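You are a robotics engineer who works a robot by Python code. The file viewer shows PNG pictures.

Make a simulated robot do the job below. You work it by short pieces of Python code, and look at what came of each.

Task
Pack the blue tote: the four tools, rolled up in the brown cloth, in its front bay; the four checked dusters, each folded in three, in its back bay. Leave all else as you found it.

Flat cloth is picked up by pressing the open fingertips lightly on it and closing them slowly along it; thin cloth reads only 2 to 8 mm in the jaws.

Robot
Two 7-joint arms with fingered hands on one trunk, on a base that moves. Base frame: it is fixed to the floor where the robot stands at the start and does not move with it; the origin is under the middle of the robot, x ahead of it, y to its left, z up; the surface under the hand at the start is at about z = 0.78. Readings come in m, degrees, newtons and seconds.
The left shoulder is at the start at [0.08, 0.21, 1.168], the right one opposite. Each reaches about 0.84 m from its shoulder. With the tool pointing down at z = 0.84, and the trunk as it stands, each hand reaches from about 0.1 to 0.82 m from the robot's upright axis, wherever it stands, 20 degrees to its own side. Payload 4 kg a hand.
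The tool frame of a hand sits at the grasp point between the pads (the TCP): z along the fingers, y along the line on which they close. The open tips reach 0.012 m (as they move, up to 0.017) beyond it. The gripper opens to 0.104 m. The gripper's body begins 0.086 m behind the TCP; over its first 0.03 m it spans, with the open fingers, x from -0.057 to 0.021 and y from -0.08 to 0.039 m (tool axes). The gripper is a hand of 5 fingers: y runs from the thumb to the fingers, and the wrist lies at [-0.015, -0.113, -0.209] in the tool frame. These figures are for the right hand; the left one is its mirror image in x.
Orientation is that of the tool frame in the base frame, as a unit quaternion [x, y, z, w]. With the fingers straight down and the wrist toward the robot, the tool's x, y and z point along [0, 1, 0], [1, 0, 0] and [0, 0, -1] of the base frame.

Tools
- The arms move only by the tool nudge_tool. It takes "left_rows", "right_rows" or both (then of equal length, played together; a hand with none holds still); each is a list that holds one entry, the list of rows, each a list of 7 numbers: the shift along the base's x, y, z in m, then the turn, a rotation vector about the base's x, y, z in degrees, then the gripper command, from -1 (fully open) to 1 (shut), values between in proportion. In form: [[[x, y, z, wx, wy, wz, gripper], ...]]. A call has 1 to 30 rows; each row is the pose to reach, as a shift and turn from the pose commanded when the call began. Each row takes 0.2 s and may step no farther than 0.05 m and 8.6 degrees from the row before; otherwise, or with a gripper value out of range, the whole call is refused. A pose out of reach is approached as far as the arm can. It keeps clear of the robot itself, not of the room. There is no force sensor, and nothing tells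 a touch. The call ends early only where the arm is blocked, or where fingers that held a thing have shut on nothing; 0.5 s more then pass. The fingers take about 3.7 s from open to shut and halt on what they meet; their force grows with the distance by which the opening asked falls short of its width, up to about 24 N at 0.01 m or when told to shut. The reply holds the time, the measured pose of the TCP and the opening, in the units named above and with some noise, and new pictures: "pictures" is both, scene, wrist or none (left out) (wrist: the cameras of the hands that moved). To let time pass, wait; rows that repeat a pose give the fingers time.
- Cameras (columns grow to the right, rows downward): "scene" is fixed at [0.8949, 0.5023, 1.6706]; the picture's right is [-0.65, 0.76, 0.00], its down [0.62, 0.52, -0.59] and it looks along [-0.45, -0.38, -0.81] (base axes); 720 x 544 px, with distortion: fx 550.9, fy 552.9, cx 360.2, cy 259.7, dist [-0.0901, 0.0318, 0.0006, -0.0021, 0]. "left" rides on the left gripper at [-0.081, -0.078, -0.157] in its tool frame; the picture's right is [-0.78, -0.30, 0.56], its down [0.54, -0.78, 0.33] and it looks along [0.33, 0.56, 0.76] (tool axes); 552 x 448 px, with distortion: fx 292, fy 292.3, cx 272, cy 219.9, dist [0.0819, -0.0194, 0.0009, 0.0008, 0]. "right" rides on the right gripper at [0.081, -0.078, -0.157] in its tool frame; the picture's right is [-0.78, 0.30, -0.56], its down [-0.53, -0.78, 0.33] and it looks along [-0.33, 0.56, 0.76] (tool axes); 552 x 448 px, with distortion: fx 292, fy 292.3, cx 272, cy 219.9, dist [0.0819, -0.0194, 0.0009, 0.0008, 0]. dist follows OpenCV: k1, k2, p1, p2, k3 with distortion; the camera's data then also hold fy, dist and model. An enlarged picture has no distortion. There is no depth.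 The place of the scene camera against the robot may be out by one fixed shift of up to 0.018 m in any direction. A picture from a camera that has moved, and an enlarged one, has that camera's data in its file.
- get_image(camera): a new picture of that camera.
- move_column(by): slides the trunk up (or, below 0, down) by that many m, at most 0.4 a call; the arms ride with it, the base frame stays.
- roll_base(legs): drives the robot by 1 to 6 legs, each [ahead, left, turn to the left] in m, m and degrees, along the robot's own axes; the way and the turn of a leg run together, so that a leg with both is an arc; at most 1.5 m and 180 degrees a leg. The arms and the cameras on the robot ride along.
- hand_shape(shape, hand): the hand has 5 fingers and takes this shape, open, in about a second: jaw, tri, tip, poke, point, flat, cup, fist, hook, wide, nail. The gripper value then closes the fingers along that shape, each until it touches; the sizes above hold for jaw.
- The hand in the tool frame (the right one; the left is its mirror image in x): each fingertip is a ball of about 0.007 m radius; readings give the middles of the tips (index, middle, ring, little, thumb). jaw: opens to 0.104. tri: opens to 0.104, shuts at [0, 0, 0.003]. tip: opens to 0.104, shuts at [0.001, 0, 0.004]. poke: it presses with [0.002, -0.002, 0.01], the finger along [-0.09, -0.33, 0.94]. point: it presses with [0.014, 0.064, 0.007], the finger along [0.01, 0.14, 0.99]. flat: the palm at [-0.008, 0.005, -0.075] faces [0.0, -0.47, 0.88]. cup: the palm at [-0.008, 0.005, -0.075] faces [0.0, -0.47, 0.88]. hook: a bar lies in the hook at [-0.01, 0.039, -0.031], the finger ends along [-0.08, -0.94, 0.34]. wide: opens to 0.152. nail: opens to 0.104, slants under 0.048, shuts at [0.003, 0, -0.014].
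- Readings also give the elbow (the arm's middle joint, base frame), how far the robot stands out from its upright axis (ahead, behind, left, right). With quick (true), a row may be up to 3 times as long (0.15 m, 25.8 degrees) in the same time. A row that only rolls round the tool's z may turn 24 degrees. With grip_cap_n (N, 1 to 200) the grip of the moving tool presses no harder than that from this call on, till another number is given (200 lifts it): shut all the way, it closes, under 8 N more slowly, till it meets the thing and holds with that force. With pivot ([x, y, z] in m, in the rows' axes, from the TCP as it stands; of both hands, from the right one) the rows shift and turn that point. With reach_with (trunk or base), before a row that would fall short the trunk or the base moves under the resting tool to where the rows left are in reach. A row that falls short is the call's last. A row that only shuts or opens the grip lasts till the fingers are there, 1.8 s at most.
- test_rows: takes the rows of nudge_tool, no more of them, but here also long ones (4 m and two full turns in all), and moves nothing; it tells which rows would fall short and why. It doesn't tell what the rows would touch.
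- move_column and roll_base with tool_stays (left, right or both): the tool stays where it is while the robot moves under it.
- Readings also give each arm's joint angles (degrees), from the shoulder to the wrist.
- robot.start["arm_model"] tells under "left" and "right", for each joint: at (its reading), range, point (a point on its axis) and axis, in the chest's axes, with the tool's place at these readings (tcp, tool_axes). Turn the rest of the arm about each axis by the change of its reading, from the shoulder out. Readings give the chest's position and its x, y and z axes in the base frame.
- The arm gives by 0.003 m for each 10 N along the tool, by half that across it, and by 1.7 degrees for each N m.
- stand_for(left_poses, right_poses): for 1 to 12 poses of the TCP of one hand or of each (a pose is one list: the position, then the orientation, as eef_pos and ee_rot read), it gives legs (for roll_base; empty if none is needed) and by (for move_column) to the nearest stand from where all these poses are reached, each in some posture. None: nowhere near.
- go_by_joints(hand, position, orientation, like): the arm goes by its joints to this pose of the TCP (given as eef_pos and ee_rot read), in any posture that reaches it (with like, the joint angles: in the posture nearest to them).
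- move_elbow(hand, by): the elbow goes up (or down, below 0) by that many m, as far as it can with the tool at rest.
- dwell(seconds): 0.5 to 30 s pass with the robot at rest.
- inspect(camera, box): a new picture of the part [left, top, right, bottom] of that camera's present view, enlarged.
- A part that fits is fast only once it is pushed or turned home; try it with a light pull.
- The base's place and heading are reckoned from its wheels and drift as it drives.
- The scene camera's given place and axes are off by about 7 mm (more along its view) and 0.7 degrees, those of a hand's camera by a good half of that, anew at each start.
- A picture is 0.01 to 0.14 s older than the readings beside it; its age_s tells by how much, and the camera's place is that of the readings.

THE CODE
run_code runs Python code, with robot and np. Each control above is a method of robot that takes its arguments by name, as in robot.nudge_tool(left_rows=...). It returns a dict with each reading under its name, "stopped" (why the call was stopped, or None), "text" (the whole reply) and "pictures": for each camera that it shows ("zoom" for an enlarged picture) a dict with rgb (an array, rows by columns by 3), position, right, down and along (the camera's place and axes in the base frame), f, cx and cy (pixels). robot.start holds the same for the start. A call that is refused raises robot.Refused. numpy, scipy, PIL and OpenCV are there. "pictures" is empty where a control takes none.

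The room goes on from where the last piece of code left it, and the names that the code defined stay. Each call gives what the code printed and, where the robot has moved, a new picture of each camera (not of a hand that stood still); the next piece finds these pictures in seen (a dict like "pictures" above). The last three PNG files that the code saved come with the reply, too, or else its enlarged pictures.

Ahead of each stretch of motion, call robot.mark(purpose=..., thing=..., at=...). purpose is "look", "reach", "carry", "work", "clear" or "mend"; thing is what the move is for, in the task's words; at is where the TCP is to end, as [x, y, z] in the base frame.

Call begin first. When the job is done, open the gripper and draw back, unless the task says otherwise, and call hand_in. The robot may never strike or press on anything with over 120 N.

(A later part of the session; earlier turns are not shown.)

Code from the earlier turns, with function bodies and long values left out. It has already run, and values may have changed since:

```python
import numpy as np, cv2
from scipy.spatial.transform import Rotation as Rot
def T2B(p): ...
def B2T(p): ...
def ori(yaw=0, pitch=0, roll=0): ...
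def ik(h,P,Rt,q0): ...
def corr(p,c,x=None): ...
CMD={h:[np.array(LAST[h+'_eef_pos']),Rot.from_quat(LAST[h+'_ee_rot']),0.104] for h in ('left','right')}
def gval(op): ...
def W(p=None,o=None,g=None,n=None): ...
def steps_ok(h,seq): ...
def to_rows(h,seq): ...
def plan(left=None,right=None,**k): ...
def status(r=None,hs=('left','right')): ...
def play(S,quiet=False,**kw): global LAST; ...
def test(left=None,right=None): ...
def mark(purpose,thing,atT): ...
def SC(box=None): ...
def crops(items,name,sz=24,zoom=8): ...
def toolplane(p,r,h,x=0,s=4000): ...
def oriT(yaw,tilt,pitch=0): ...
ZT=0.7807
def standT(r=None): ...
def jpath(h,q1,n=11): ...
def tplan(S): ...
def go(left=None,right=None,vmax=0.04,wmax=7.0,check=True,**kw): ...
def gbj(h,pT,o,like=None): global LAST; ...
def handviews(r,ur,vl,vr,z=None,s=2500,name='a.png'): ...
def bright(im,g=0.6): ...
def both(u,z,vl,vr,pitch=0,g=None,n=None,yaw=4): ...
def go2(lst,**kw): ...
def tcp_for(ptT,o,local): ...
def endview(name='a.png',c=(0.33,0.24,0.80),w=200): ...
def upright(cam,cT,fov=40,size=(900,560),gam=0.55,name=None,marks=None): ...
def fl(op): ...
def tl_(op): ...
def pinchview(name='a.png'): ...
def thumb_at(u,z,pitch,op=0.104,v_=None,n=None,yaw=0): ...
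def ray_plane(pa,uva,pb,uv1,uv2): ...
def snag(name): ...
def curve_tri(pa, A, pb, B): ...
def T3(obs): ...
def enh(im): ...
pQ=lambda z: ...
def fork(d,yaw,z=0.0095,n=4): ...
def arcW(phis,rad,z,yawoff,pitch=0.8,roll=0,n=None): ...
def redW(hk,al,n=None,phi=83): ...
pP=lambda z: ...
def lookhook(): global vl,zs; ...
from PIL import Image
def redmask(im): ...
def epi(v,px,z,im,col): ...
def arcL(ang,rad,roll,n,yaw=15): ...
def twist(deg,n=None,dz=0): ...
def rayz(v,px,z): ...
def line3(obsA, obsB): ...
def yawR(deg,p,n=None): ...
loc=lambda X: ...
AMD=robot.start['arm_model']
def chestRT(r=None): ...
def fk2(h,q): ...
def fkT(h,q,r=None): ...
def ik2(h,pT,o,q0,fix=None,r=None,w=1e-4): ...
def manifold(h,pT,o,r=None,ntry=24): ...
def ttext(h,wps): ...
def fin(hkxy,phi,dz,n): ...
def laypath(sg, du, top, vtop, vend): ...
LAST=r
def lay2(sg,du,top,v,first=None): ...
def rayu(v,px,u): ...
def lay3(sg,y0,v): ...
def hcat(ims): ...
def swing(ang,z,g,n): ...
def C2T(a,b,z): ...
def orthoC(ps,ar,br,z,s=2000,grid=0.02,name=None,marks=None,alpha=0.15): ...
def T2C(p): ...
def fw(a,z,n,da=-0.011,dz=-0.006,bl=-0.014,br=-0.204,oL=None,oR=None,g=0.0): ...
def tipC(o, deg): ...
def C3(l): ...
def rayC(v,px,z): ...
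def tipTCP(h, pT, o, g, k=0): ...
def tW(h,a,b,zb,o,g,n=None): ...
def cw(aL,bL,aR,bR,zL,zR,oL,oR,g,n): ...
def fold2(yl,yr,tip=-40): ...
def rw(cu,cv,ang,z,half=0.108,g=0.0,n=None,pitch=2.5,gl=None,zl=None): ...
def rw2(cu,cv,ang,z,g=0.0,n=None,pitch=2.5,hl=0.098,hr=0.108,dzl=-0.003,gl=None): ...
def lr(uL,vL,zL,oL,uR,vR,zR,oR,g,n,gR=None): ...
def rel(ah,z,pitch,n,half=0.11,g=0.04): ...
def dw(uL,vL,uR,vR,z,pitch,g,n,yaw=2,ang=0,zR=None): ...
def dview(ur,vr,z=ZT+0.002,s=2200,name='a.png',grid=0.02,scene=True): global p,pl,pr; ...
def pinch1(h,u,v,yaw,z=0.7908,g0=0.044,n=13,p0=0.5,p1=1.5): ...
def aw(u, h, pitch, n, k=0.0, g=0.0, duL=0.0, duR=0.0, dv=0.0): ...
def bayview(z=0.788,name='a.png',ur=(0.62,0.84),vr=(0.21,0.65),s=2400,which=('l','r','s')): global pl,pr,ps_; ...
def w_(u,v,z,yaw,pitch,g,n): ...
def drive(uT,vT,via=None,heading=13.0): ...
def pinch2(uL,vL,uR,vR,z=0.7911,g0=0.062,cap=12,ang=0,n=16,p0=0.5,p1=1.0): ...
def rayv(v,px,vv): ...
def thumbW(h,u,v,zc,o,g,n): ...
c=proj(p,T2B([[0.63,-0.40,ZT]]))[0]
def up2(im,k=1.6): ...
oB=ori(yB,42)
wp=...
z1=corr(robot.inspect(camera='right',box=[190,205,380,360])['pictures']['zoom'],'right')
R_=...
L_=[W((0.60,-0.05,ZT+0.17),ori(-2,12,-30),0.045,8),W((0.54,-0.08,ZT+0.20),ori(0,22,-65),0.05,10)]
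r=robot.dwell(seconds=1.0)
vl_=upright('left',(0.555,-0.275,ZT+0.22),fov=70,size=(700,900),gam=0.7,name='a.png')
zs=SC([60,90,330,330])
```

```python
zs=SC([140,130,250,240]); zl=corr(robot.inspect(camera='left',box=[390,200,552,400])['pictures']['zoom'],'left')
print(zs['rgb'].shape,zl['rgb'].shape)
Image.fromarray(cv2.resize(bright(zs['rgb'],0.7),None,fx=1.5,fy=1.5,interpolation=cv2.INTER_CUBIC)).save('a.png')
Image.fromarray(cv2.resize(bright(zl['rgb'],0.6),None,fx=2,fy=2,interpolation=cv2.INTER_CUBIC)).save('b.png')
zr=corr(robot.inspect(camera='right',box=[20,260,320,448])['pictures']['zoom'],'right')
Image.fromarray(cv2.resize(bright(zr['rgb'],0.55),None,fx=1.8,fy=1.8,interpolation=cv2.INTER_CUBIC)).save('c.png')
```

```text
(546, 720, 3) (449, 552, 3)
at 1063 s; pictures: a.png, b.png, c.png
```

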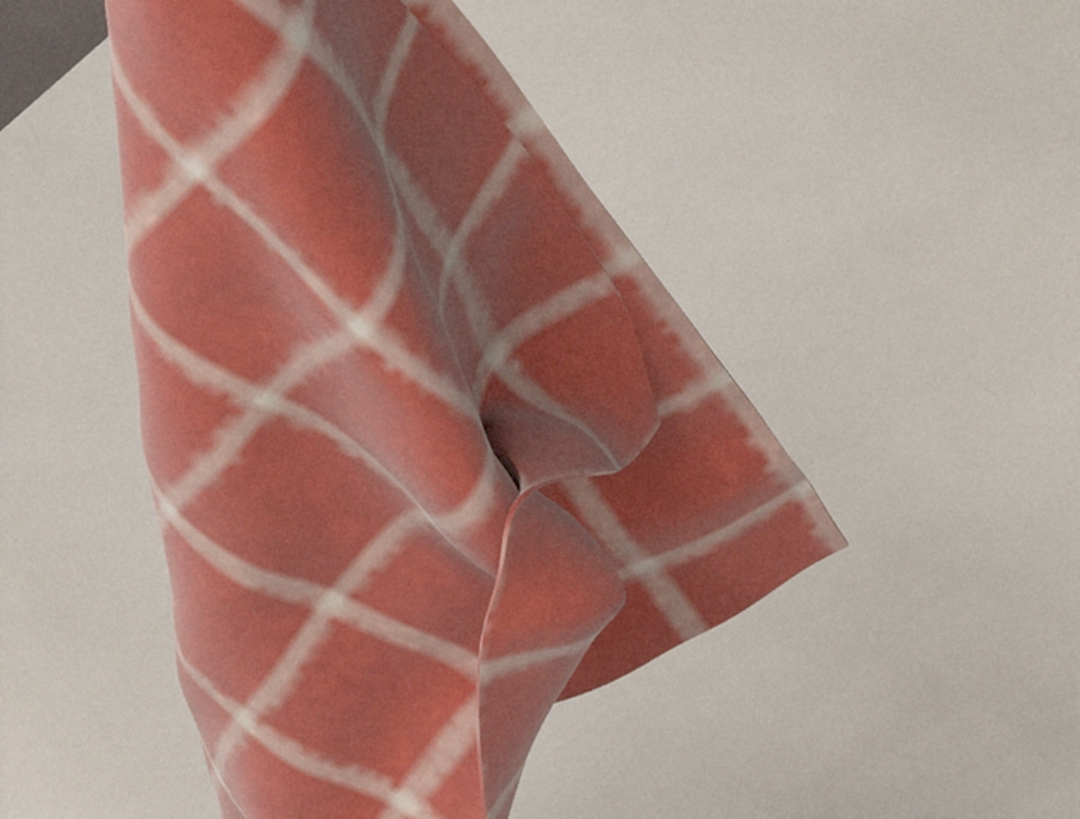

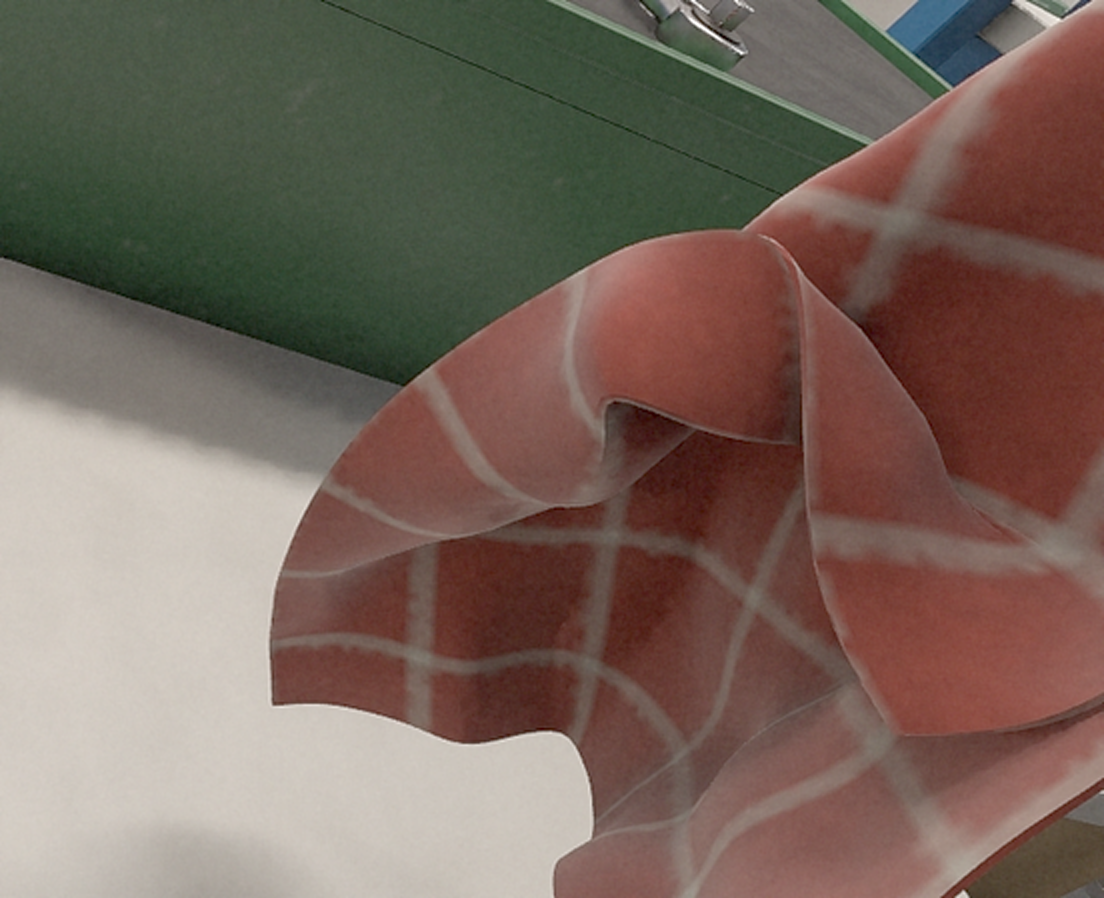

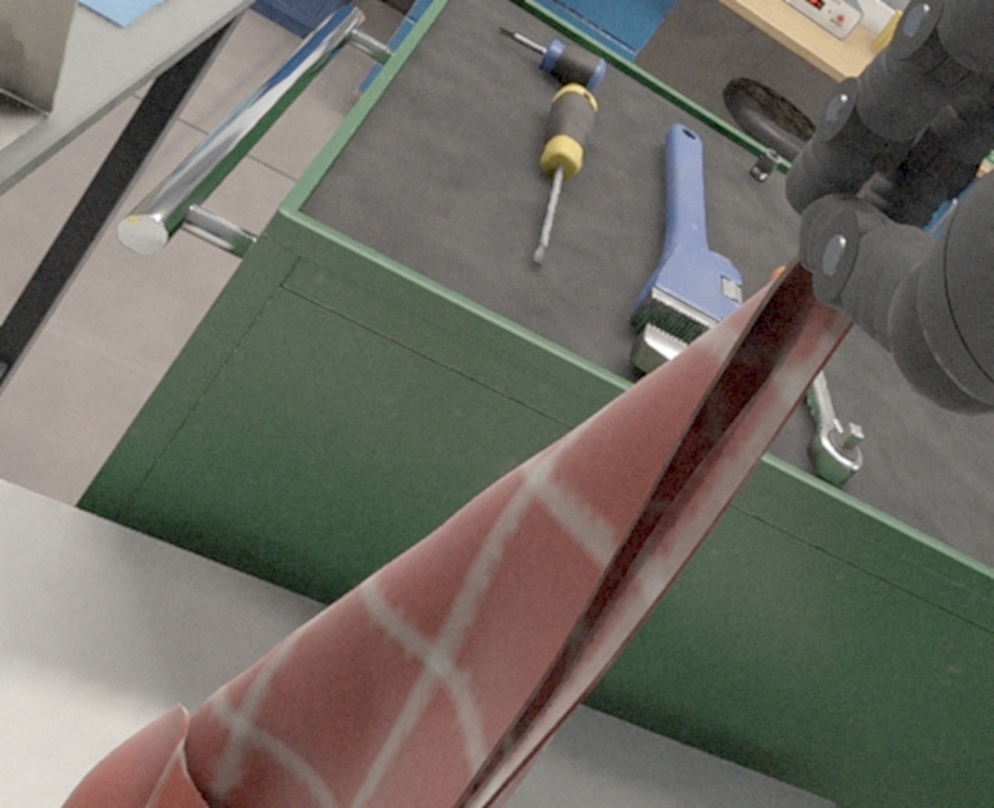

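```python
P_={'E':((660,420),(905,735)),'ls':((618,470),(812,530)),'fold':((518,497),(790,255)),'x':((492,355),(1065,550)),'ls2':((480,670),(585,268)),'bulge':((625,595),(610,400))}
for k,(a,b) in P_.items(): print(k,T3([(zs,np.array(a)/1.5),(zl,np.array(b)/2)]))
zs2=SC([60,90,330,330]); 
print('C',T3([(zs,(848/1.5,543/1.5)),(vl_,(441,628))]))
print('D',T3([(zs2,(415/1.3,553/1.3)),(zl,(272/2,705/2))]))
print(B2T(zl['position'])-[0,0,ZT],B2T(zs['position'])-[0,0,ZT])
```

```text
E (array([ 0.509 , -0.2534,  0.2088]), array([0.0013, 0.0013]))
ls (array([ 0.5347, -0.2426,  0.2212]), array([0.001, 0.001]))
fold (array([ 0.569 , -0.2359,  0.249 ]), array([0.0014, 0.0014]))
x (array([ 0.5292, -0.2779,  0.2368]), array([0.0015, 0.0015]))
ls2 (array([ 0.5949, -0.2356,  0.2186]), array([0.0018, 0.0018]))
bulge (array([ 0.5607, -0.2227,  0.2148]), array([0.0009, 0.0009]))
C (array([ 0.4773, -0.2362,  0.1416]), array([0.0003, 0.0003]))
D (array([ 0.6166, -0.3069,  0.0321]), array([0.0015, 0.0015]))
[ 0.4125 -0.0118  0.3196] [0.9746 0.2788 0.9004]
at 1063 s; pictures: 1872_zoom.png
```

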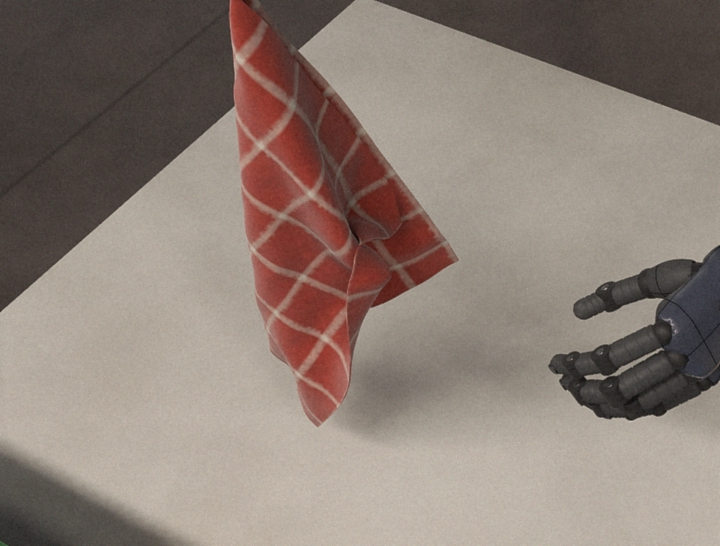

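```python
for a in [(810,482),(730,372),(640,255)]: print(a,T3([(zs,np.array(a)/1.5),(zl,(972/2,872/2))]))
def oYZ(y,z):
    z=np.array(z,float); z/=np.linalg.norm(z); y=np.array(y,float); y-=y@z*z; y/=np.linalg.norm(y)
    return Rot.from_matrix(np.c_[T2B(np.cross(y,z)),T2B(y),T2B(z)])
def rz(a): return Rot.from_euler('z',a,degrees=True)
Bp=np.array([0.555,-0.275,0.45]); G0=np.array([0.523,-0.256,0.220])
for ang in (30,45,60):
  for Bn in ([0.555,-0.275,0.45],[0.56,-0.22,0.45]):
    Bn=np.array(Bn)
    print(ang,Bn,ttext('right',[W(Bn+[0,0,ZT],ori(ang,42),0.0,10)]))
    G=Bn+rz(ang).apply(G0-Bp)+[0,0,ZT]
    for zz in (0.0,-0.25):
        zv=rz(ang).apply([0.15,-0.98,zz]); yv=rz(ang).apply([-0.5,0.0,0.85]); o=oYZ(yv,zv)
        print('   ',zz,G.round(3),ttext('left',[W(G-0.06*zv,o,0.035,16),W(G,o,0.035,4)]))
```

```text
(810, 482) (array([ 0.4918, -0.2277,  0.2043]), array([0.0151, 0.0151]))
(730, 372) (array([ 0.4886, -0.2483,  0.208 ]), array([0.0007, 0.0007]))
(640, 255) (array([ 0.486 , -0.2699,  0.2129]), array([0.0148, 0.0148]))
30 [ 0.555 -0.275  0.45 ] (10, 'every row is in reach')
    0.0 [ 0.518 -0.275  1.001] (23, 'every row is in reach')
    -0.25 [ 0.518 -0.275  1.001] (23, 'every row is in reach')
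30 [ 0.56 -0.22  0.45] (10, 'every row is in reach')
    0.0 [ 0.523 -0.22   1.001] (23, 'every row is in reach')
    -0.25 [ 0.523 -0.22   1.001] (23, 'every row is in reach')
45 [ 0.555 -0.275  0.45 ] (10, 'every row is in reach')
    0.0 [ 0.519 -0.284  1.001] (23, 'every row is in reach')
    -0.25 [ 0.519 -0.284  1.001] (23, 'every row is in reach')
45 [ 0.56 -0.22  0.45] (10, 'every row is in reach')
    0.0 [ 0.524 -0.229  1.001] (23, 'every row is in reach')
    -0.25 [ 0.524 -0.229  1.001] (23, 'every row is in reach')
60 [ 0.555 -0.275  0.45 ] (10, 'every row is in reach')
    0.0 [ 0.523 -0.293  1.001] (23, 'left hand would fall short: row 22, 23 (row 22: joint 7 at its end (1 is at the shoulder); short by 0.015 m and 1.0 degrees; another posture of the arm reaches the last pose; with reach_with the robot looks for a place from which the rows are in reach)')
    -0.25 [ 0.523 -0.293  1.001] (23, 'every row is in reach')
60 [ 0.56 -0.22  0.45] (10, 'every row is in reach')
    0.0 [ 0.528 -0.238  1.001] (23, 'every row is in reach')
    -0.25 [ 0.528 -0.238  1.001] (23, 'every row is in reach')
at 1063 s; pictures: scene
```

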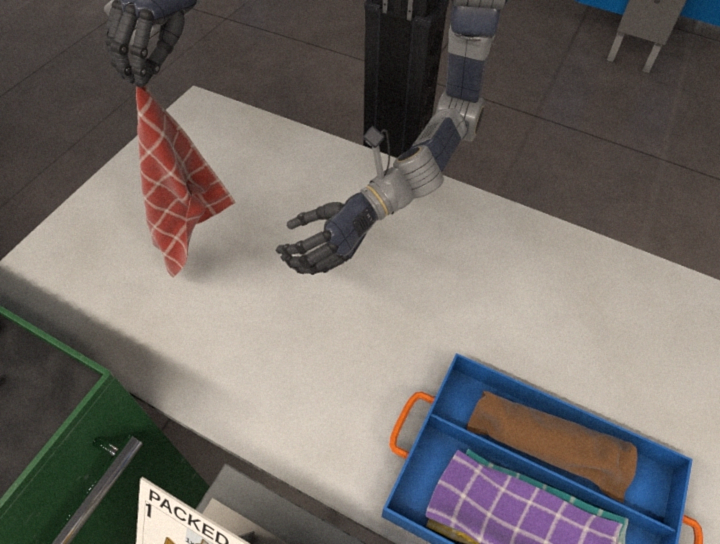

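```python
for ang in (0,15,30):
    G=Bp+rz(ang).apply(G0-Bp)+[0,0,ZT]
    for zz in (-0.1,-0.3):
      for yx in (-0.5,-0.3):
        zv=rz(ang).apply([0.15,-0.98,zz]); yv=rz(ang).apply([yx,0.0,0.85]); o=oYZ(yv,zv); zv/=np.linalg.norm(zv)
        q,e=ik2('left',G,o,np.array(LAST['left_joint angles']))
        print(ang,zz,yx,q.round(),round(e,4),ttext('left',[W(G-0.06*zv,o,0.035,16),W(G,o,0.035,4),W((0.56,-0.10,ZT+0.36),ori(-30,50),0,12)]))
print(AMD['left']['range'])
```

```text
0 -0.1 -0.5 [ -11.   46.   12.   25.  104. -103. -140.] 0.0003 (40, 'every row is in reach')
0 -0.1 -0.3 [ -13.   41.   13.   31.  109.  -98. -129.] 0.0003 (37, 'every row is in reach')
0 -0.3 -0.5 [  -8.   43.    3.   38.  102.  -96. -129.] 0.0002 (40, 'every row is in reach')
0 -0.3 -0.3 [  -9.   38.    3.   43.  106.  -90. -119.] 0.0002 (37, 'every row is in reach')
15 -0.1 -0.5 [ -13.   29.    6.   51.  115.  -83. -139.] 0.0002 (40, 'every row is in reach')
15 -0.1 -0.3 [ -16.   26.    8.   53.  120.  -78. -132.] 0.0002 (37, 'every row is in reach')
15 -0.3 -0.5 [  -7.   28.   -3.   60.  107.  -76. -127.] 0.0002 (40, 'every row is in reach')
15 -0.3 -0.3 [  -9.   25.   -2.   63.  111.  -70. -120.] 0.0002 (37, 'every row is in reach')
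30 -0.1 -0.5 [ -17.   18.    2.   65.  123.  -63. -147.] 0.0002 (37, 'every row is in reach')
30 -0.1 -0.3 [ -21.   16.    5.   66.  130.  -59. -144.] 0.0003 (37, 'every row is in reach')
30 -0.3 -0.5 [  -8.   18.   -8.   75.  109.  -55. -130.] 0.0002 (37, 'every row is in reach')
30 -0.3 -0.3 [ -11.   15.   -6.   76.  116.  -48. -126.] 0.0003 (32, 'every row is in reach')
[[-107.0, 107.0], [-66.0, 124.0], [-147.0, 147.0], [2.0, 147.0], [-164.0, 164.0], [-115.0, 115.0], [-172.0, 172.0]]
at 1063 s; pictures: scene
```

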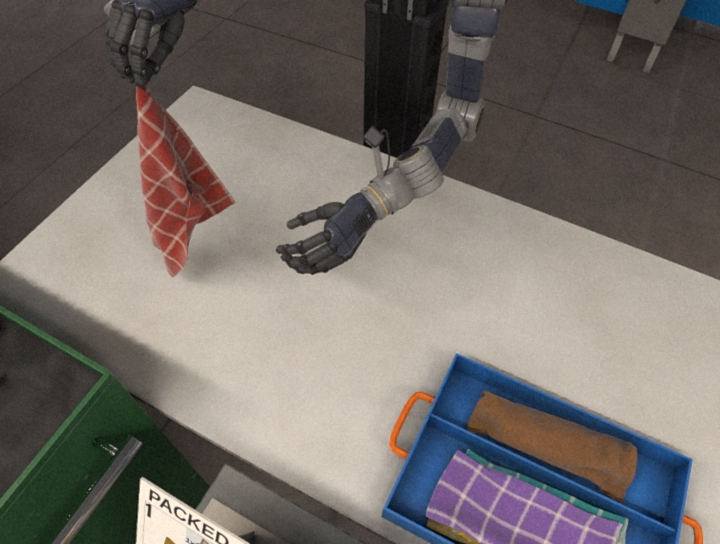

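```python
zv=np.array([0.13,-0.98,-0.18]); zv/=np.linalg.norm(zv); oE=oYZ([-0.42,0,0.88],zv); G=G0+[0,0,ZT]
o0=CMD['left'][1]; dv_=(oE*o0.inv()).as_rotvec(); print(np.degrees(np.linalg.norm(dv_)))
wp=[W(G-0.095*zv,Rot.from_rotvec(0.8*dv_)*o0,0.04,15),W(G-0.045*zv,oE,0.034,7)]
print(ttext('left',wp))
mark('reach','red duster',G)
r=go(left=wp); status(r,['left'])
zs=SC([140,130,270,250]); zl=corr(robot.inspect(camera='left',box=[190,170,420,370])['pictures']['zoom'],'left')
Image.fromarray(cv2.resize(bright(zs['rgb'],0.7),None,fx=1.5,fy=1.5,interpolation=cv2.INTER_CUBIC)).save('a.png')
Image.fromarray(cv2.resize(bright(zl['rgb'],0.6),None,fx=2,fy=2,interpolation=cv2.INTER_CUBIC)).save('b.png')
```

```text
112.04983425210318
(22, 'every row is in reach')
left T [ 0.5171 -0.2118  1.0089] err mm [-0.1  0.4  0.1] deg 0.4 op 0.0348 q [   5.   40.  -20.   39.  125.  -96. -128.] elb [0.25 0.06 1.  ] tipz [0.246  0.2539 0.2623 0.2732 0.205 ]
left T [ 0.5171 -0.2118  1.0089] err mm [-0.1  0.4  0.1] deg 0.4 op 0.0348 q [   5.   40.  -20.   39.  125.  -96. -128.] elb [0.25 0.06 1.  ] tipz [0.246  0.2539 0.2623 0.2732 0.205 ]
at 1068 s; pictures: scene, left, a.png, b.png
```

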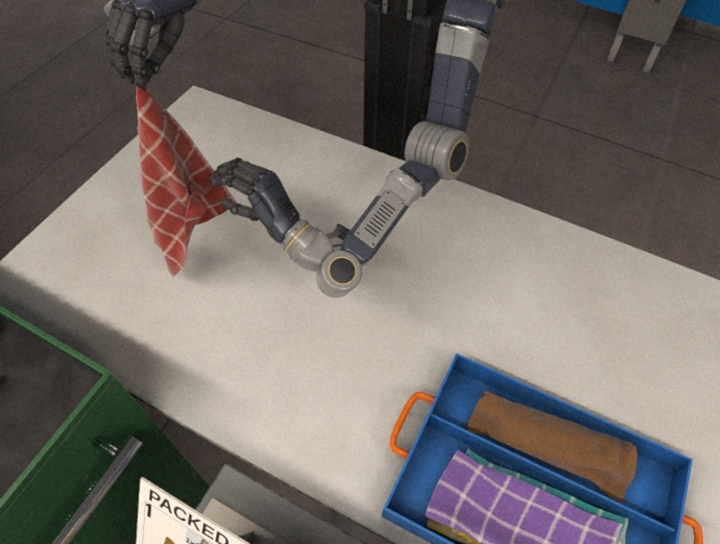

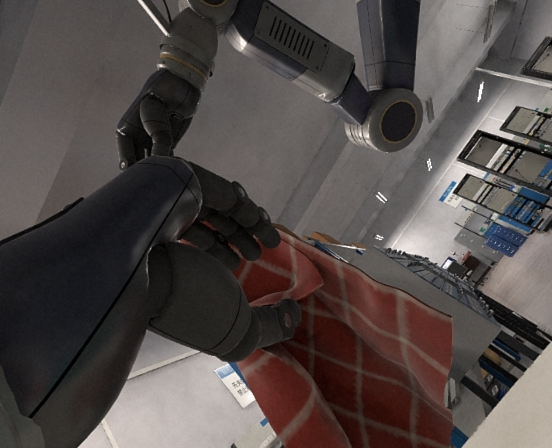

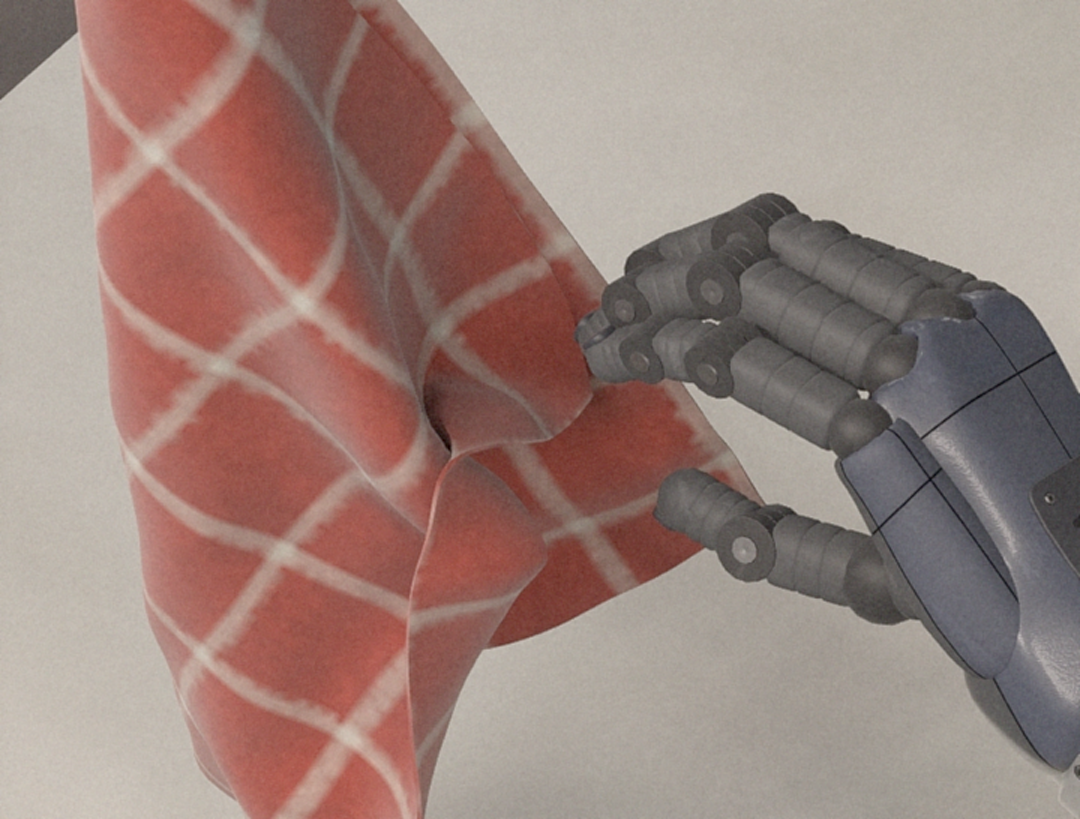

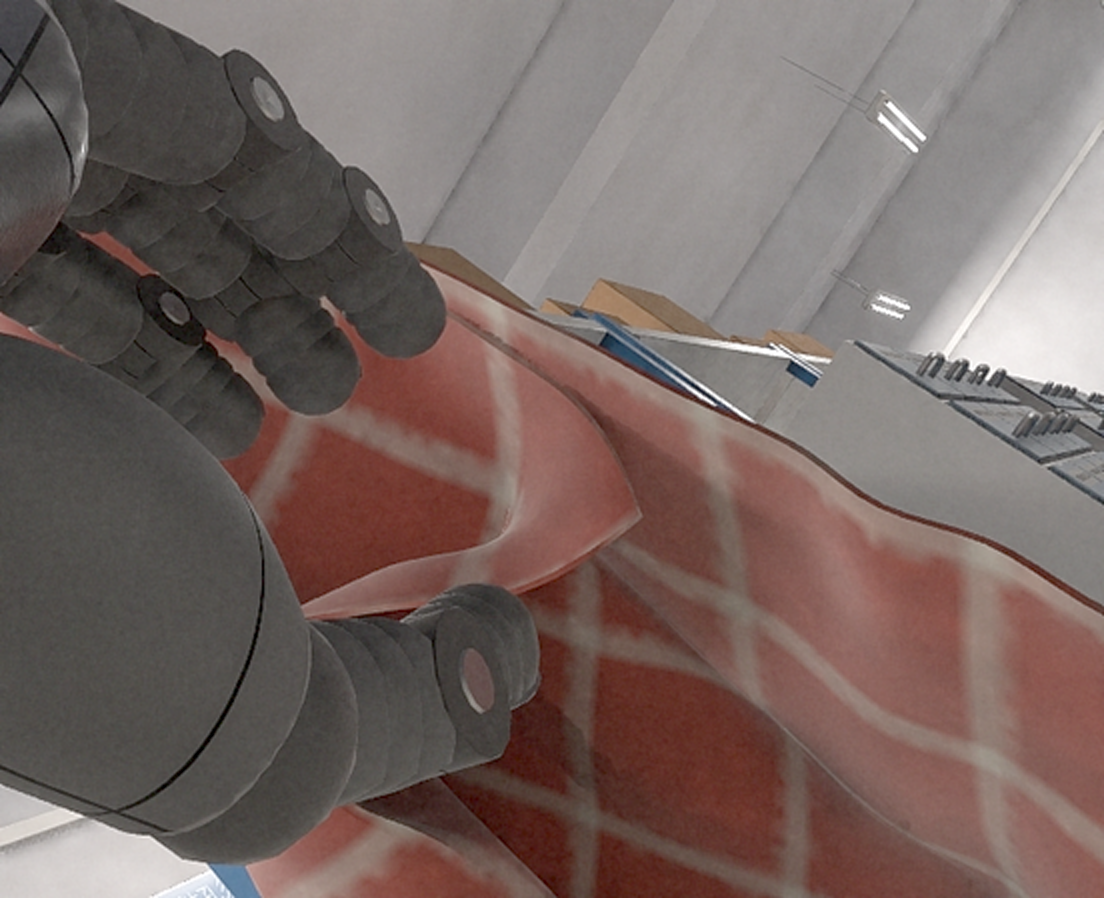

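```python
def toolxyz(h,PT):
    R_=Rot.from_quat(LAST[h+'_ee_rot']); return R_.inv().apply(T2B(np.array(PT)+[0,0,ZT])-np.array(LAST[h+'_eef_pos'])).round(4)
for k,(a,b) in {'E':((593,392),(640,515)),'x':((440,328),(505,487)),'ss':((545,258),(497,343)),'ls':((548,438),(505,590)),'we':((572,240),(500,300))}.items():
    X,res=T3([(zs,np.array(a)/1.5),(zl,np.array(b)/2)]); print(k,X,res,toolxyz('left',X))
print(np.array(LAST['left_fingertips']))
```

```text
E [ 0.5109 -0.2481  0.2091] [0.0001 0.0001] [-0.015  -0.0064  0.0382]
x [ 0.5297 -0.2726  0.2384] [0.001 0.001] [0.0137 0.0171 0.059 ]
ss [ 0.5053 -0.2566  0.2478] [0.0005 0.0005] [-0.0038  0.032   0.0387]
ls [ 0.5332 -0.2425  0.2179] [0.0014 0.0014] [ 0.0091 -0.009   0.0339]
we [ 0.4983 -0.253   0.2498] [0.0006 0.0006] [-0.0091  0.0359  0.034 ]
[[-0.0064  0.024   0.0039]
 [ 0.011   0.0244  0.0033]
 [ 0.0279  0.0251  0.0006]
 [ 0.0428  0.0276 -0.0119]
 [ 0.0003 -0.0258  0.0028]]
at 1068 s; pictures: none, as the robot has not moved
```

```python
for b in [(555,572),(530,585),(575,560)]:
    X,res=T3([(zs,np.array((548,438))/1.5),(zl,np.array(b)/2)]); print(b,X,res,toolxyz('left',X))
Rl=CMD['left'][1]; Pl=CMD['left'][0]
def Ltool(p,rx=0): return B2T(Pl+Rl.apply(p)),Rl*Rot.from_euler('x',-rx,degrees=True)
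for rx in (10,15,20):
    p1,o1=Ltool([0.010,-0.010,0.020],rx); p2,o2=Ltool([0.013,-0.002,0.047],rx)
    print(rx,B2T(o2.apply([0,0,1])).round(2),ik2('left',p2,o2,np.array(LAST['left_joint angles'])),ttext('left',[W(p1,o1,0.034,4),W(p2,o2,0.030,5)]),'wrist',(p2+B2T(o2.apply([0.015,-0.113,-0.209]))-[0,0,ZT]).round(3))
```

```text
(555, 572) [ 0.5285 -0.2468  0.2133] [0.0029 0.0029] [ 0.0027 -0.0102  0.0383]
(530, 585) [ 0.5311 -0.2446  0.2154] [0.0019 0.0019] [ 0.006  -0.0099  0.0361]
(575, 560) [ 0.5263 -0.2485  0.2117] [0.0039 0.0039] [-0.     -0.0104  0.04  ]
10 [ 0.06 -1.   -0.02] (array([  -8.2666,   56.8958,  -14.7291,    2.    ,  130.0658, -107.5569, -145.8969]), np.float64(0.04270467979512371)) (9, 'left hand would fall short: row 4, 5, 6, 7, 8, 9 (row 4: joint 4 at its end (1 is at the shoulder); short by 0.005 m and 1.0 degrees; the last pose is in reach with the trunk moved by -0.15 m; with reach_with the robot looks for a place from which the rows are') wrist [ 0.586 -0.043  0.133]
15 [ 0.02 -1.    0.06] (array([  -8.738 ,   55.9517,  -13.6805,    2.    ,  131.634 , -108.2158, -146.4068]), np.float64(0.1111623629253125)) (9, 'left hand would fall short: row 3, 4, 5, 6, 7, 8, 9 (row 3: joint 4 at its end (1 is at the shoulder); short by 0.005 m and 3.0 degrees; the last pose is in reach with the trunk moved by -0.2 m; with reach_with the robot looks for a place from which the rows a') wrist [ 0.594 -0.053  0.116]
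20 [-0.02 -0.99  0.13] (array([  -9.2597,   55.0474,  -12.6595,    2.    ,  133.2399, -108.8532, -146.7196]), np.float64(0.1799327581257766)) (9, 'left hand would fall short: row 3, 4, 5, 6, 7, 8, 9 (row 3: joint 4, 6 at its end (1 is at the shoulder); short by 0.009 m and 6.0 degrees; the last pose is in reach with the trunk moved by -0.1 m; with reach_with the robot looks for a place from which the row') wrist [ 0.602 -0.064  0.101]
at 1068 s; pictures: scene
```

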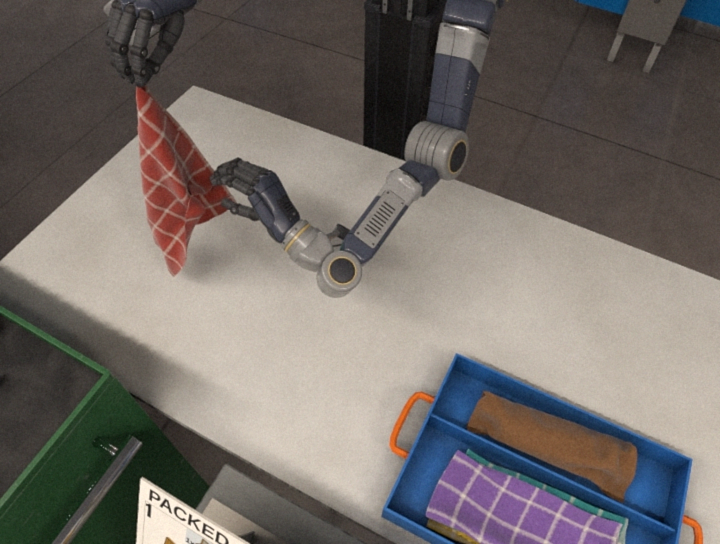

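```python
G2,_=Ltool([0.011,-0.002,0.047]); print(G2-[0,0,ZT])
for zz in (0.0,0.08,0.16):
  for zx in (0.3,0.42):
    z2=np.array([zx,-0.92,zz]); z2/=np.linalg.norm(z2); o2=oYZ([-0.42,-0.15,0.88],z2)
    p1=G2-0.03*z2+[0,0,-0.005]
    print(zz,zx,ik2('left',G2,o2,np.array(LAST['left_joint angles']))[0].round(),ttext('left',[W(p1,o2,0.034,5),W(G2,o2,0.030,4)]),'wrist',(G2+B2T(o2.apply([0.015,-0.113,-0.209]))-[0,0,ZT]).round(3))
```

```text
[ 0.534  -0.2571  0.2226]
0.0 0.3 [  -5.   39.  -13.   32.  133.  -91. -145.] (9, 'every row is in reach') wrist [ 0.53  -0.038  0.129]
0.0 0.42 [  -5.   33.  -13.   42.  134.  -83. -147.] (9, 'every row is in reach') wrist [ 0.506 -0.04   0.128]
0.08 0.3 [  -8.   42.  -11.   24.  136.  -97. -151.] (9, 'every row is in reach') wrist [ 0.533 -0.046  0.112]
0.08 0.42 [  -7.   35.  -11.   35.  137.  -88. -152.] (9, 'every row is in reach') wrist [ 0.509 -0.048  0.112]
0.16 0.3 [ -10.   47.   -9.   12.  137. -104. -157.] (9, 'every row is in reach') wrist [ 0.537 -0.055  0.096]
0.16 0.42 [  -9.   38.   -9.   27.  140.  -94. -157.] (9, 'every row is in reach') wrist [ 0.513 -0.056  0.097]
at 1068 s; pictures: scene
```

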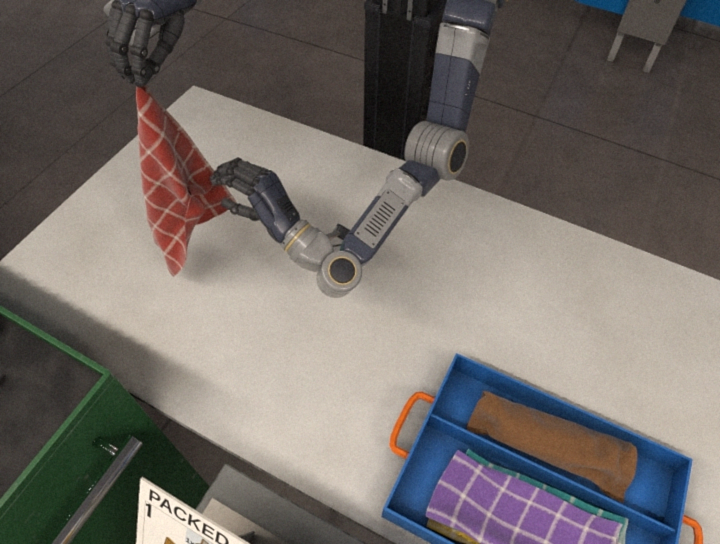

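```python
for a in [(545,540),(520,505),(495,480),(465,458)]:
    print(a,T3([(zs,np.array(a)/1.5),(vl_,(334,458))]))
```

```text
(545, 540) (array([ 0.5521, -0.2339,  0.2185]), array([0.0119, 0.0119]))
(520, 505) (array([ 0.5515, -0.2396,  0.2206]), array([0.007, 0.007]))
(495, 480) (array([ 0.5518, -0.2452,  0.2218]), array([0.0033, 0.0033]))
(465, 458) (array([ 0.553 , -0.2518,  0.2224]), array([0.0003, 0.0003]))
at 1068 s; pictures: none, as the robot has not moved
```

```python
z2=np.array([0.40,-0.92,0.10]); z2/=np.linalg.norm(z2); o2=oYZ([-0.42,-0.12,0.88],z2)
G2=np.array([0.528,-0.2575,ZT+0.2205])
wp=[W(G2-0.032*z2+[0.001,0,-0.004],o2,0.034,5),W(G2-0.003*z2+[0,0,-0.003],o2,0.026,5),W(G2+0.002*z2,o2,0.0,7),W(G2+0.002*z2,o2,0.0,2)]
mark('reach','red duster',G2)
r=go(left=wp,grip_cap_n=12); status(r); print(np.array(LAST['left_fingertips']))
zs=SC([140,130,270,250]); zl=corr(robot.inspect(camera='left',box=[190,170,420,370])['pictures']['zoom'],'left')
Image.fromarray(cv2.resize(bright(zs['rgb'],0.7),None,fx=1.3,fy=1.3,interpolation=cv2.INTER_CUBIC)).save('a.png')
Image.fromarray(cv2.resize(bright(zl['rgb'],0.6),None,fx=1.6,fy=1.6,interpolation=cv2.INTER_CUBIC)).save('b.png')
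```

```text
left T [ 0.5285 -0.2584  1.0014] err mm [-0.3  0.9  0. ] deg 0.5 op 0.0081 q [  -8.   35.  -10.   34.  137.  -90. -151.] elb [0.23 0.02 0.98] tipz [0.2266 0.233  0.2376 0.2461 0.2179]
left T [ 0.5285 -0.2584  1.0014] err mm [-0.3  0.9  0. ] deg 0.5 op 0.0081 q [  -8.   35.  -10.   34.  137.  -90. -151.] elb [0.23 0.02 0.98] tipz [0.2266 0.233  0.2376 0.2461 0.2179]
right T [ 0.5551 -0.2744  1.2309] err mm [0.1 0.6 0.2] deg 0.3 op 0.0048 q [ 29.  72. -58. 117.  11. -89.  53.] elb [ 0.31 -0.53  1.13] tipz [0.4523 0.4532 0.4536 0.462  0.4504]
[[-0.0052  0.0088  0.0029]
 [ 0.011   0.0081  0.0022]
 [ 0.027   0.0058 -0.0002]
 [ 0.0425  0.0089 -0.0118]
 [ 0.0005 -0.0033 -0.0003]]
at 1074 s; pictures: scene, left, a.png, b.png
```

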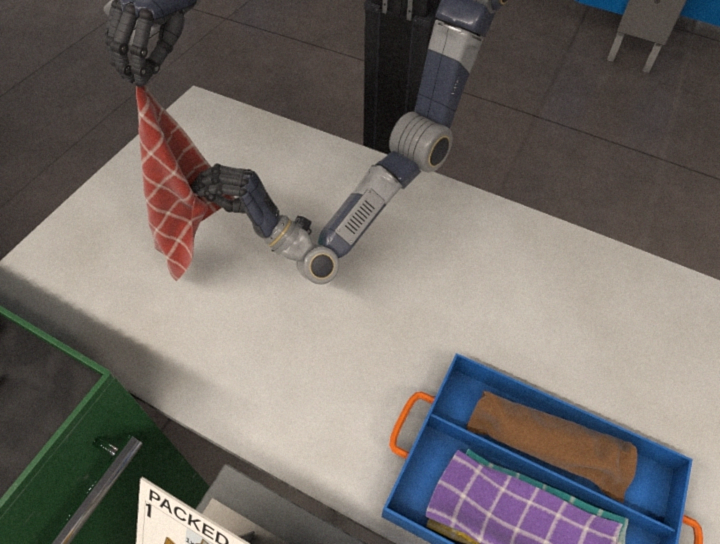

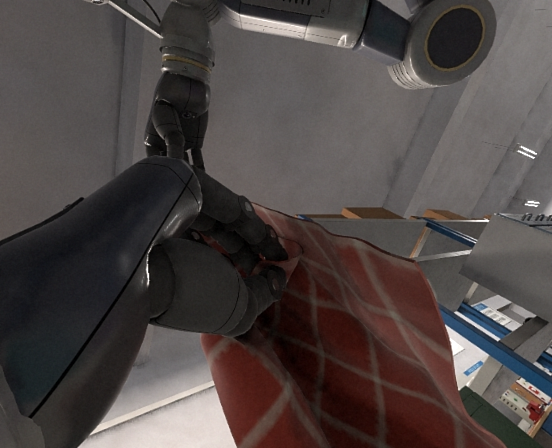

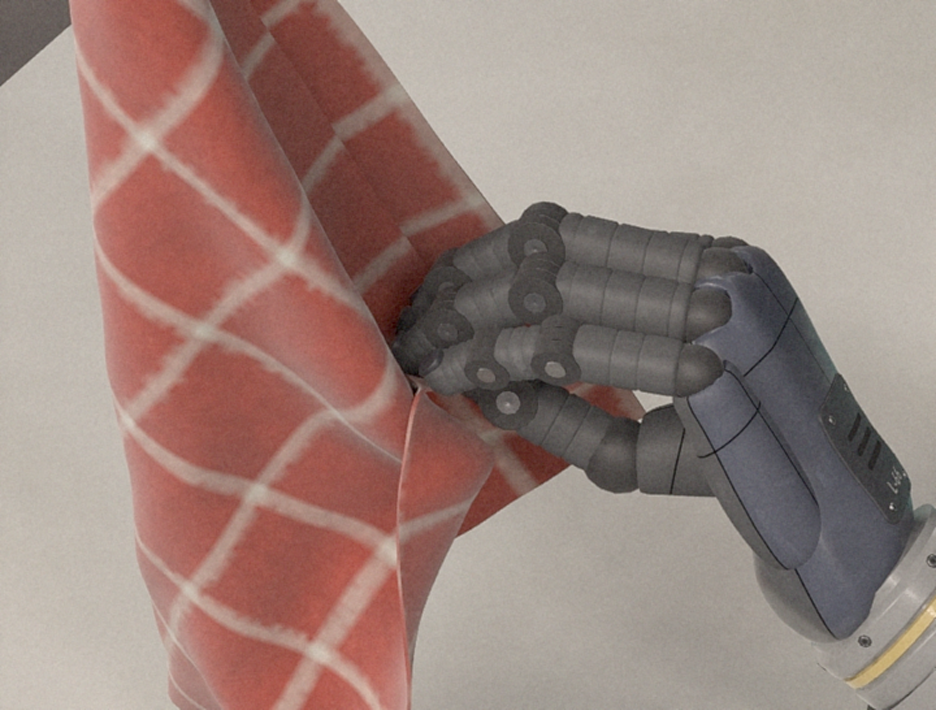

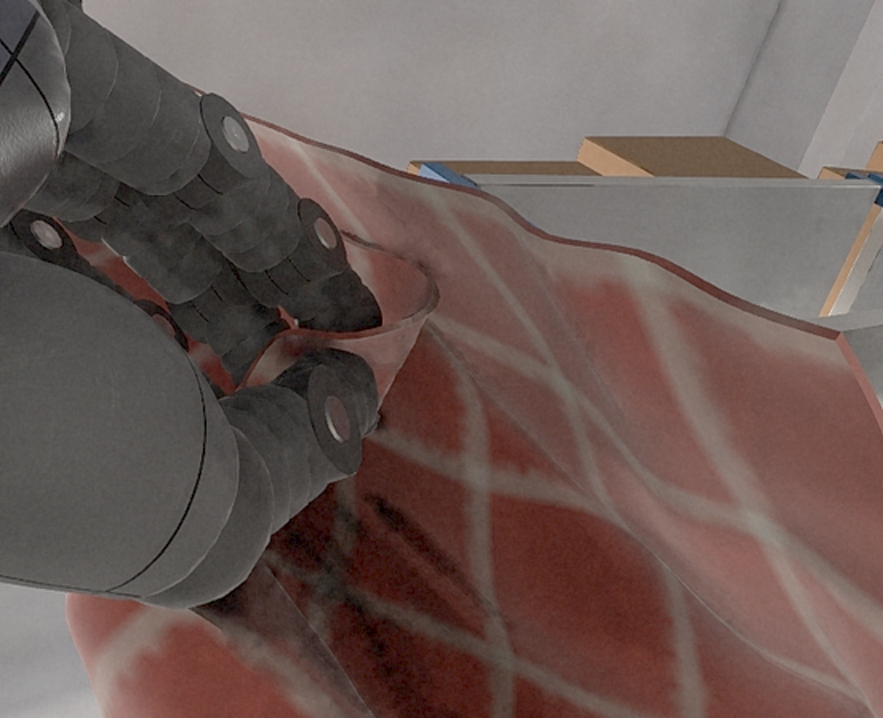

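```python
oL=ori(-35,50); oa=CMD['left'][1]; dv_=(oL*oa.inv()).as_rotvec()
L_=[];R_=[]
for th,k,uR,vR,zR_,du,n in [(28,0.3,0.555,-0.278,0.452,-0.02,5),(58,0.7,0.56,-0.283,0.435,-0.008,6),(90,1.0,0.57,-0.285,0.375,0.0,9)]:
    s=0.222 if th<90 else 0.228
    R_.append(W((uR,vR,ZT+zR_),ori(10*k,42),0.0,n)); L_.append(W((uR+du,vR+s*np.sin(np.radians(th)),ZT+zR_-s*np.cos(np.radians(th))),Rot.from_rotvec(k*dv_)*oa,0.0,n))
print(ttext('left',L_),ttext('right',R_))
S=plan(L_,R_); print([round(np.linalg.norm(a[0]-b[0]),3) for a,b in zip(S['left'],S['right'])])
```

```text
(20, 'every row is in reach') (20, 'every row is in reach')
[np.float64(0.228), np.float64(0.225), np.float64(0.223), np.float64(0.223), np.float64(0.223), np.float64(0.222), np.float64(0.222), np.float64(0.221), np.float64(0.222), np.float64(0.222), np.float64(0.222), np.float64(0.221), np.float64(0.22), np.float64(0.22), np.float64(0.22), np.float64(0.221), np.float64(0.222), np.float64(0.224), np.float64(0.226), np.float64(0.228)]
at 1074 s; pictures: scene
```

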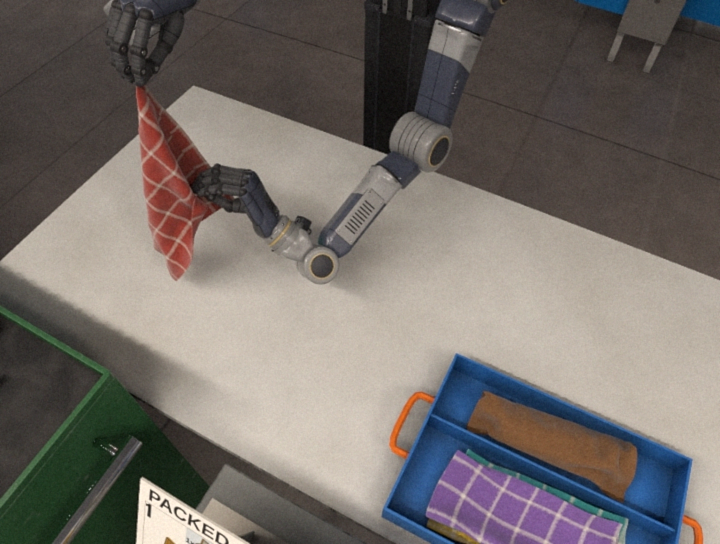

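```python
mark('work','red duster',(0.57,-0.057,ZT+0.375))
r=go(left=L_,right=R_); status(r)
zs=SC([110,70,370,330]); Image.fromarray(cv2.resize(bright(zs['rgb'],0.7),None,fx=1.5,fy=1.5,interpolation=cv2.INTER_CUBIC)).save('a.png')
pinchview('b.png')
```

```text
left T [ 0.5698 -0.0564  1.1567] err mm [-0.2  0.6  1. ] deg 0.3 op 0.0059 q [ 21.  30. -14. 109.  53. -60. -26.] elb [0.2  0.09 0.97] tipz [0.3812 0.3802 0.3788 0.3881 0.3736]
right T [ 0.5701 -0.2844  1.1561] err mm [0.1 0.6 0.4] deg 0.1 op 0.0048 q [ 43.  57. -66. 117.  10. -64.  45.] elb [ 0.24 -0.56  1.07] tipz [0.3776 0.3784 0.3787 0.3871 0.3756]
left T [ 0.5698 -0.0564  1.1567] err mm [-0.2  0.6  1. ] deg 0.3 op 0.0059 q [ 21.  30. -14. 109.  53. -60. -26.] elb [0.2  0.09 0.97] tipz [0.3812 0.3802 0.3788 0.3881 0.3736]
right T [ 0.5701 -0.2844  1.1561] err mm [0.1 0.6 0.4] deg 0.1 op 0.0048 q [ 43.  57. -66. 117.  10. -64.  45.] elb [ 0.24 -0.56  1.07] tipz [0.3776 0.3784 0.3787 0.3871 0.3756]
at 1080 s; pictures: scene, right, left, a.png, b.png
```

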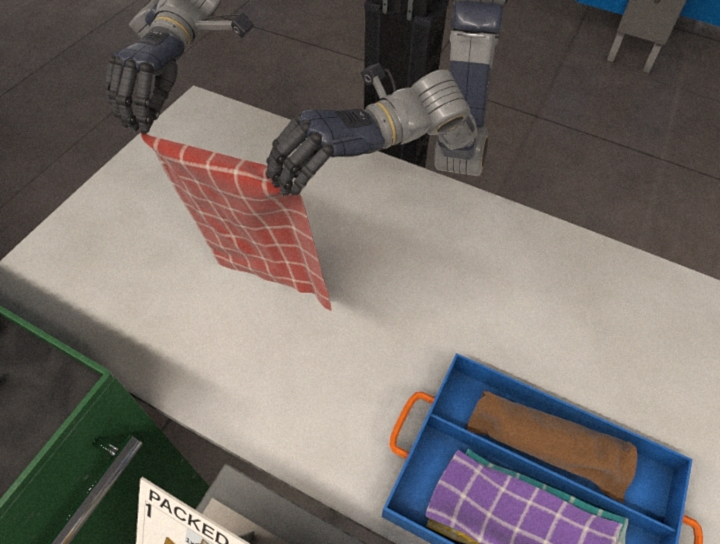

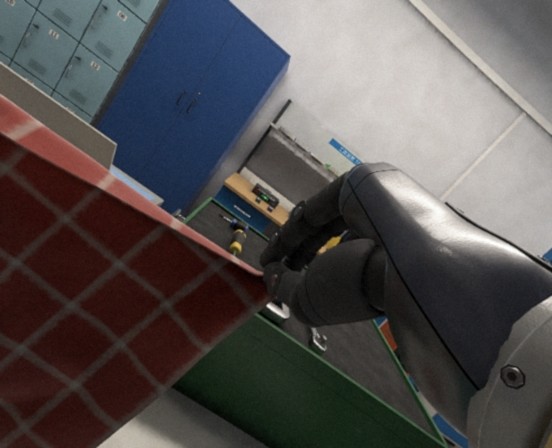

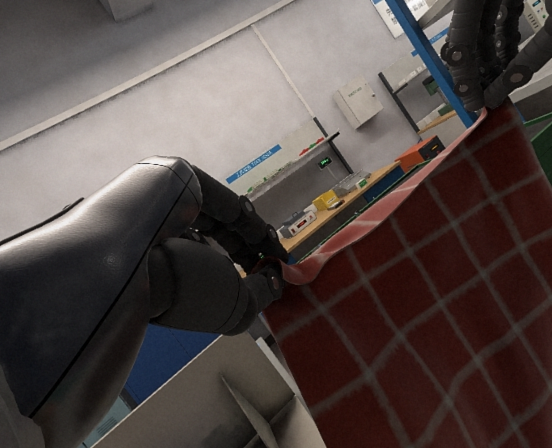

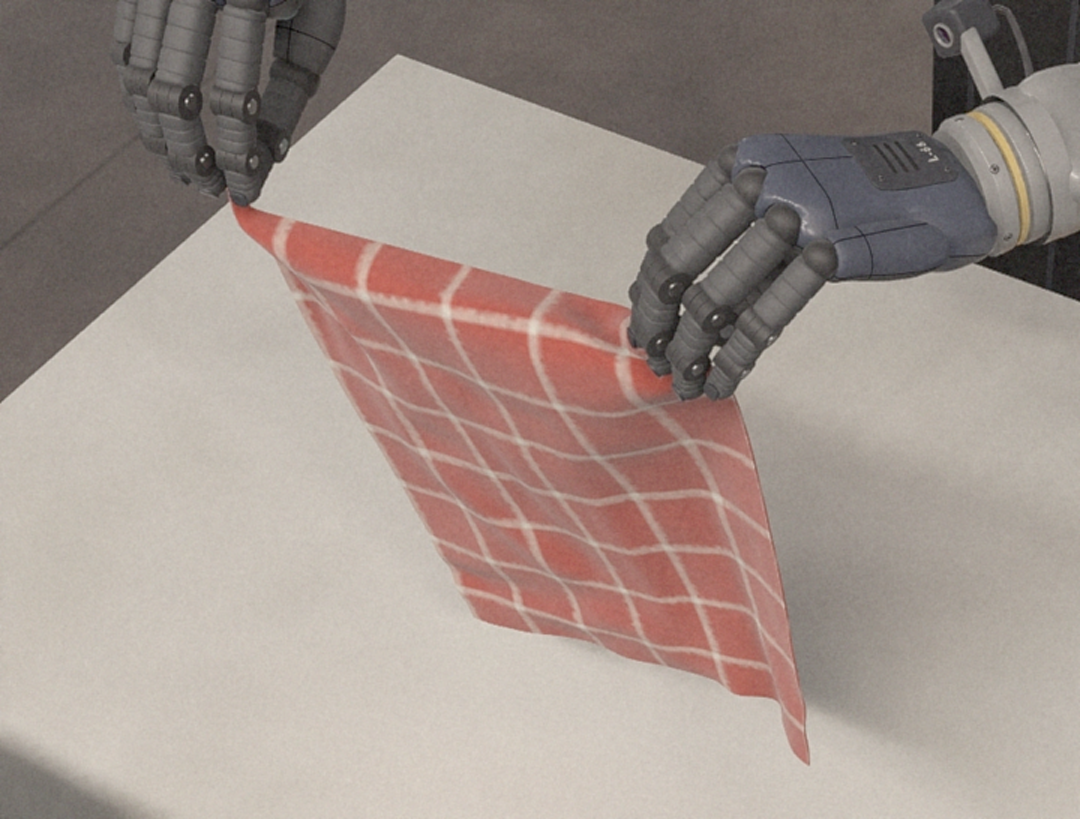

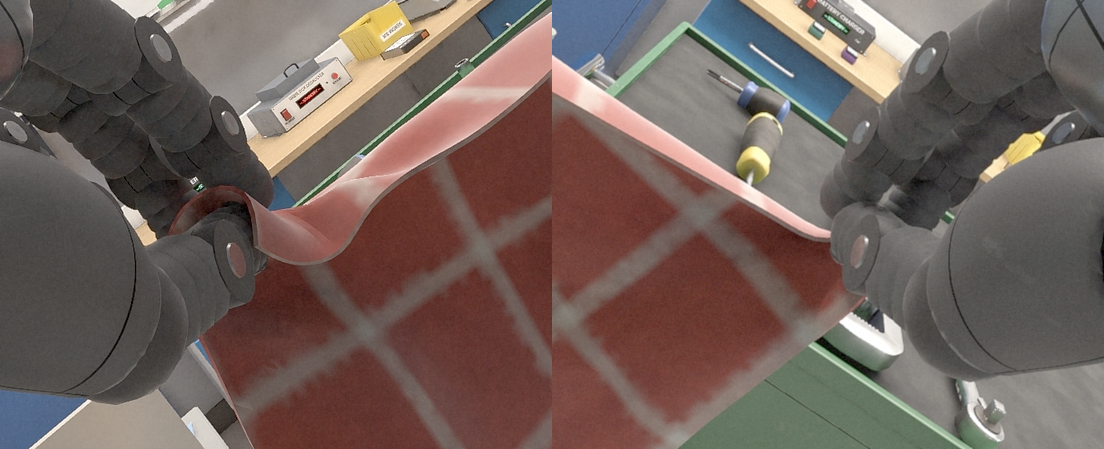

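```python
def lw(u,z,k,n,s=0.228,g=0.0,vc=-0.171):
    return W((u,vc+s/2,ZT+z),ori(-35-13*k,50-10*k),g,n),W((u,vc-s/2,ZT+z),ori(10+28*k,42-2*k),g,n)
seq1=[lw(0.66,0.368,0.1,6,0.230),lw(0.705,0.338,0.2,6,0.232),lw(0.695,0.312,0.25,3,0.232),lw(0.645,0.275,0.35,4,0.233)]
seq2=[lw(0.53,0.165,0.7,8,0.234),lw(0.43,0.065,1.0,7,0.235),lw(0.385,0.024,1.0,5,0.236)]
print(ttext('left',[a for a,b in seq1+seq2]),ttext('right',[b for a,b in seq1+seq2]))
```

```text
(39, 'every row is in reach') (39, 'every row is in reach')
at 1080 s; pictures: scene
```

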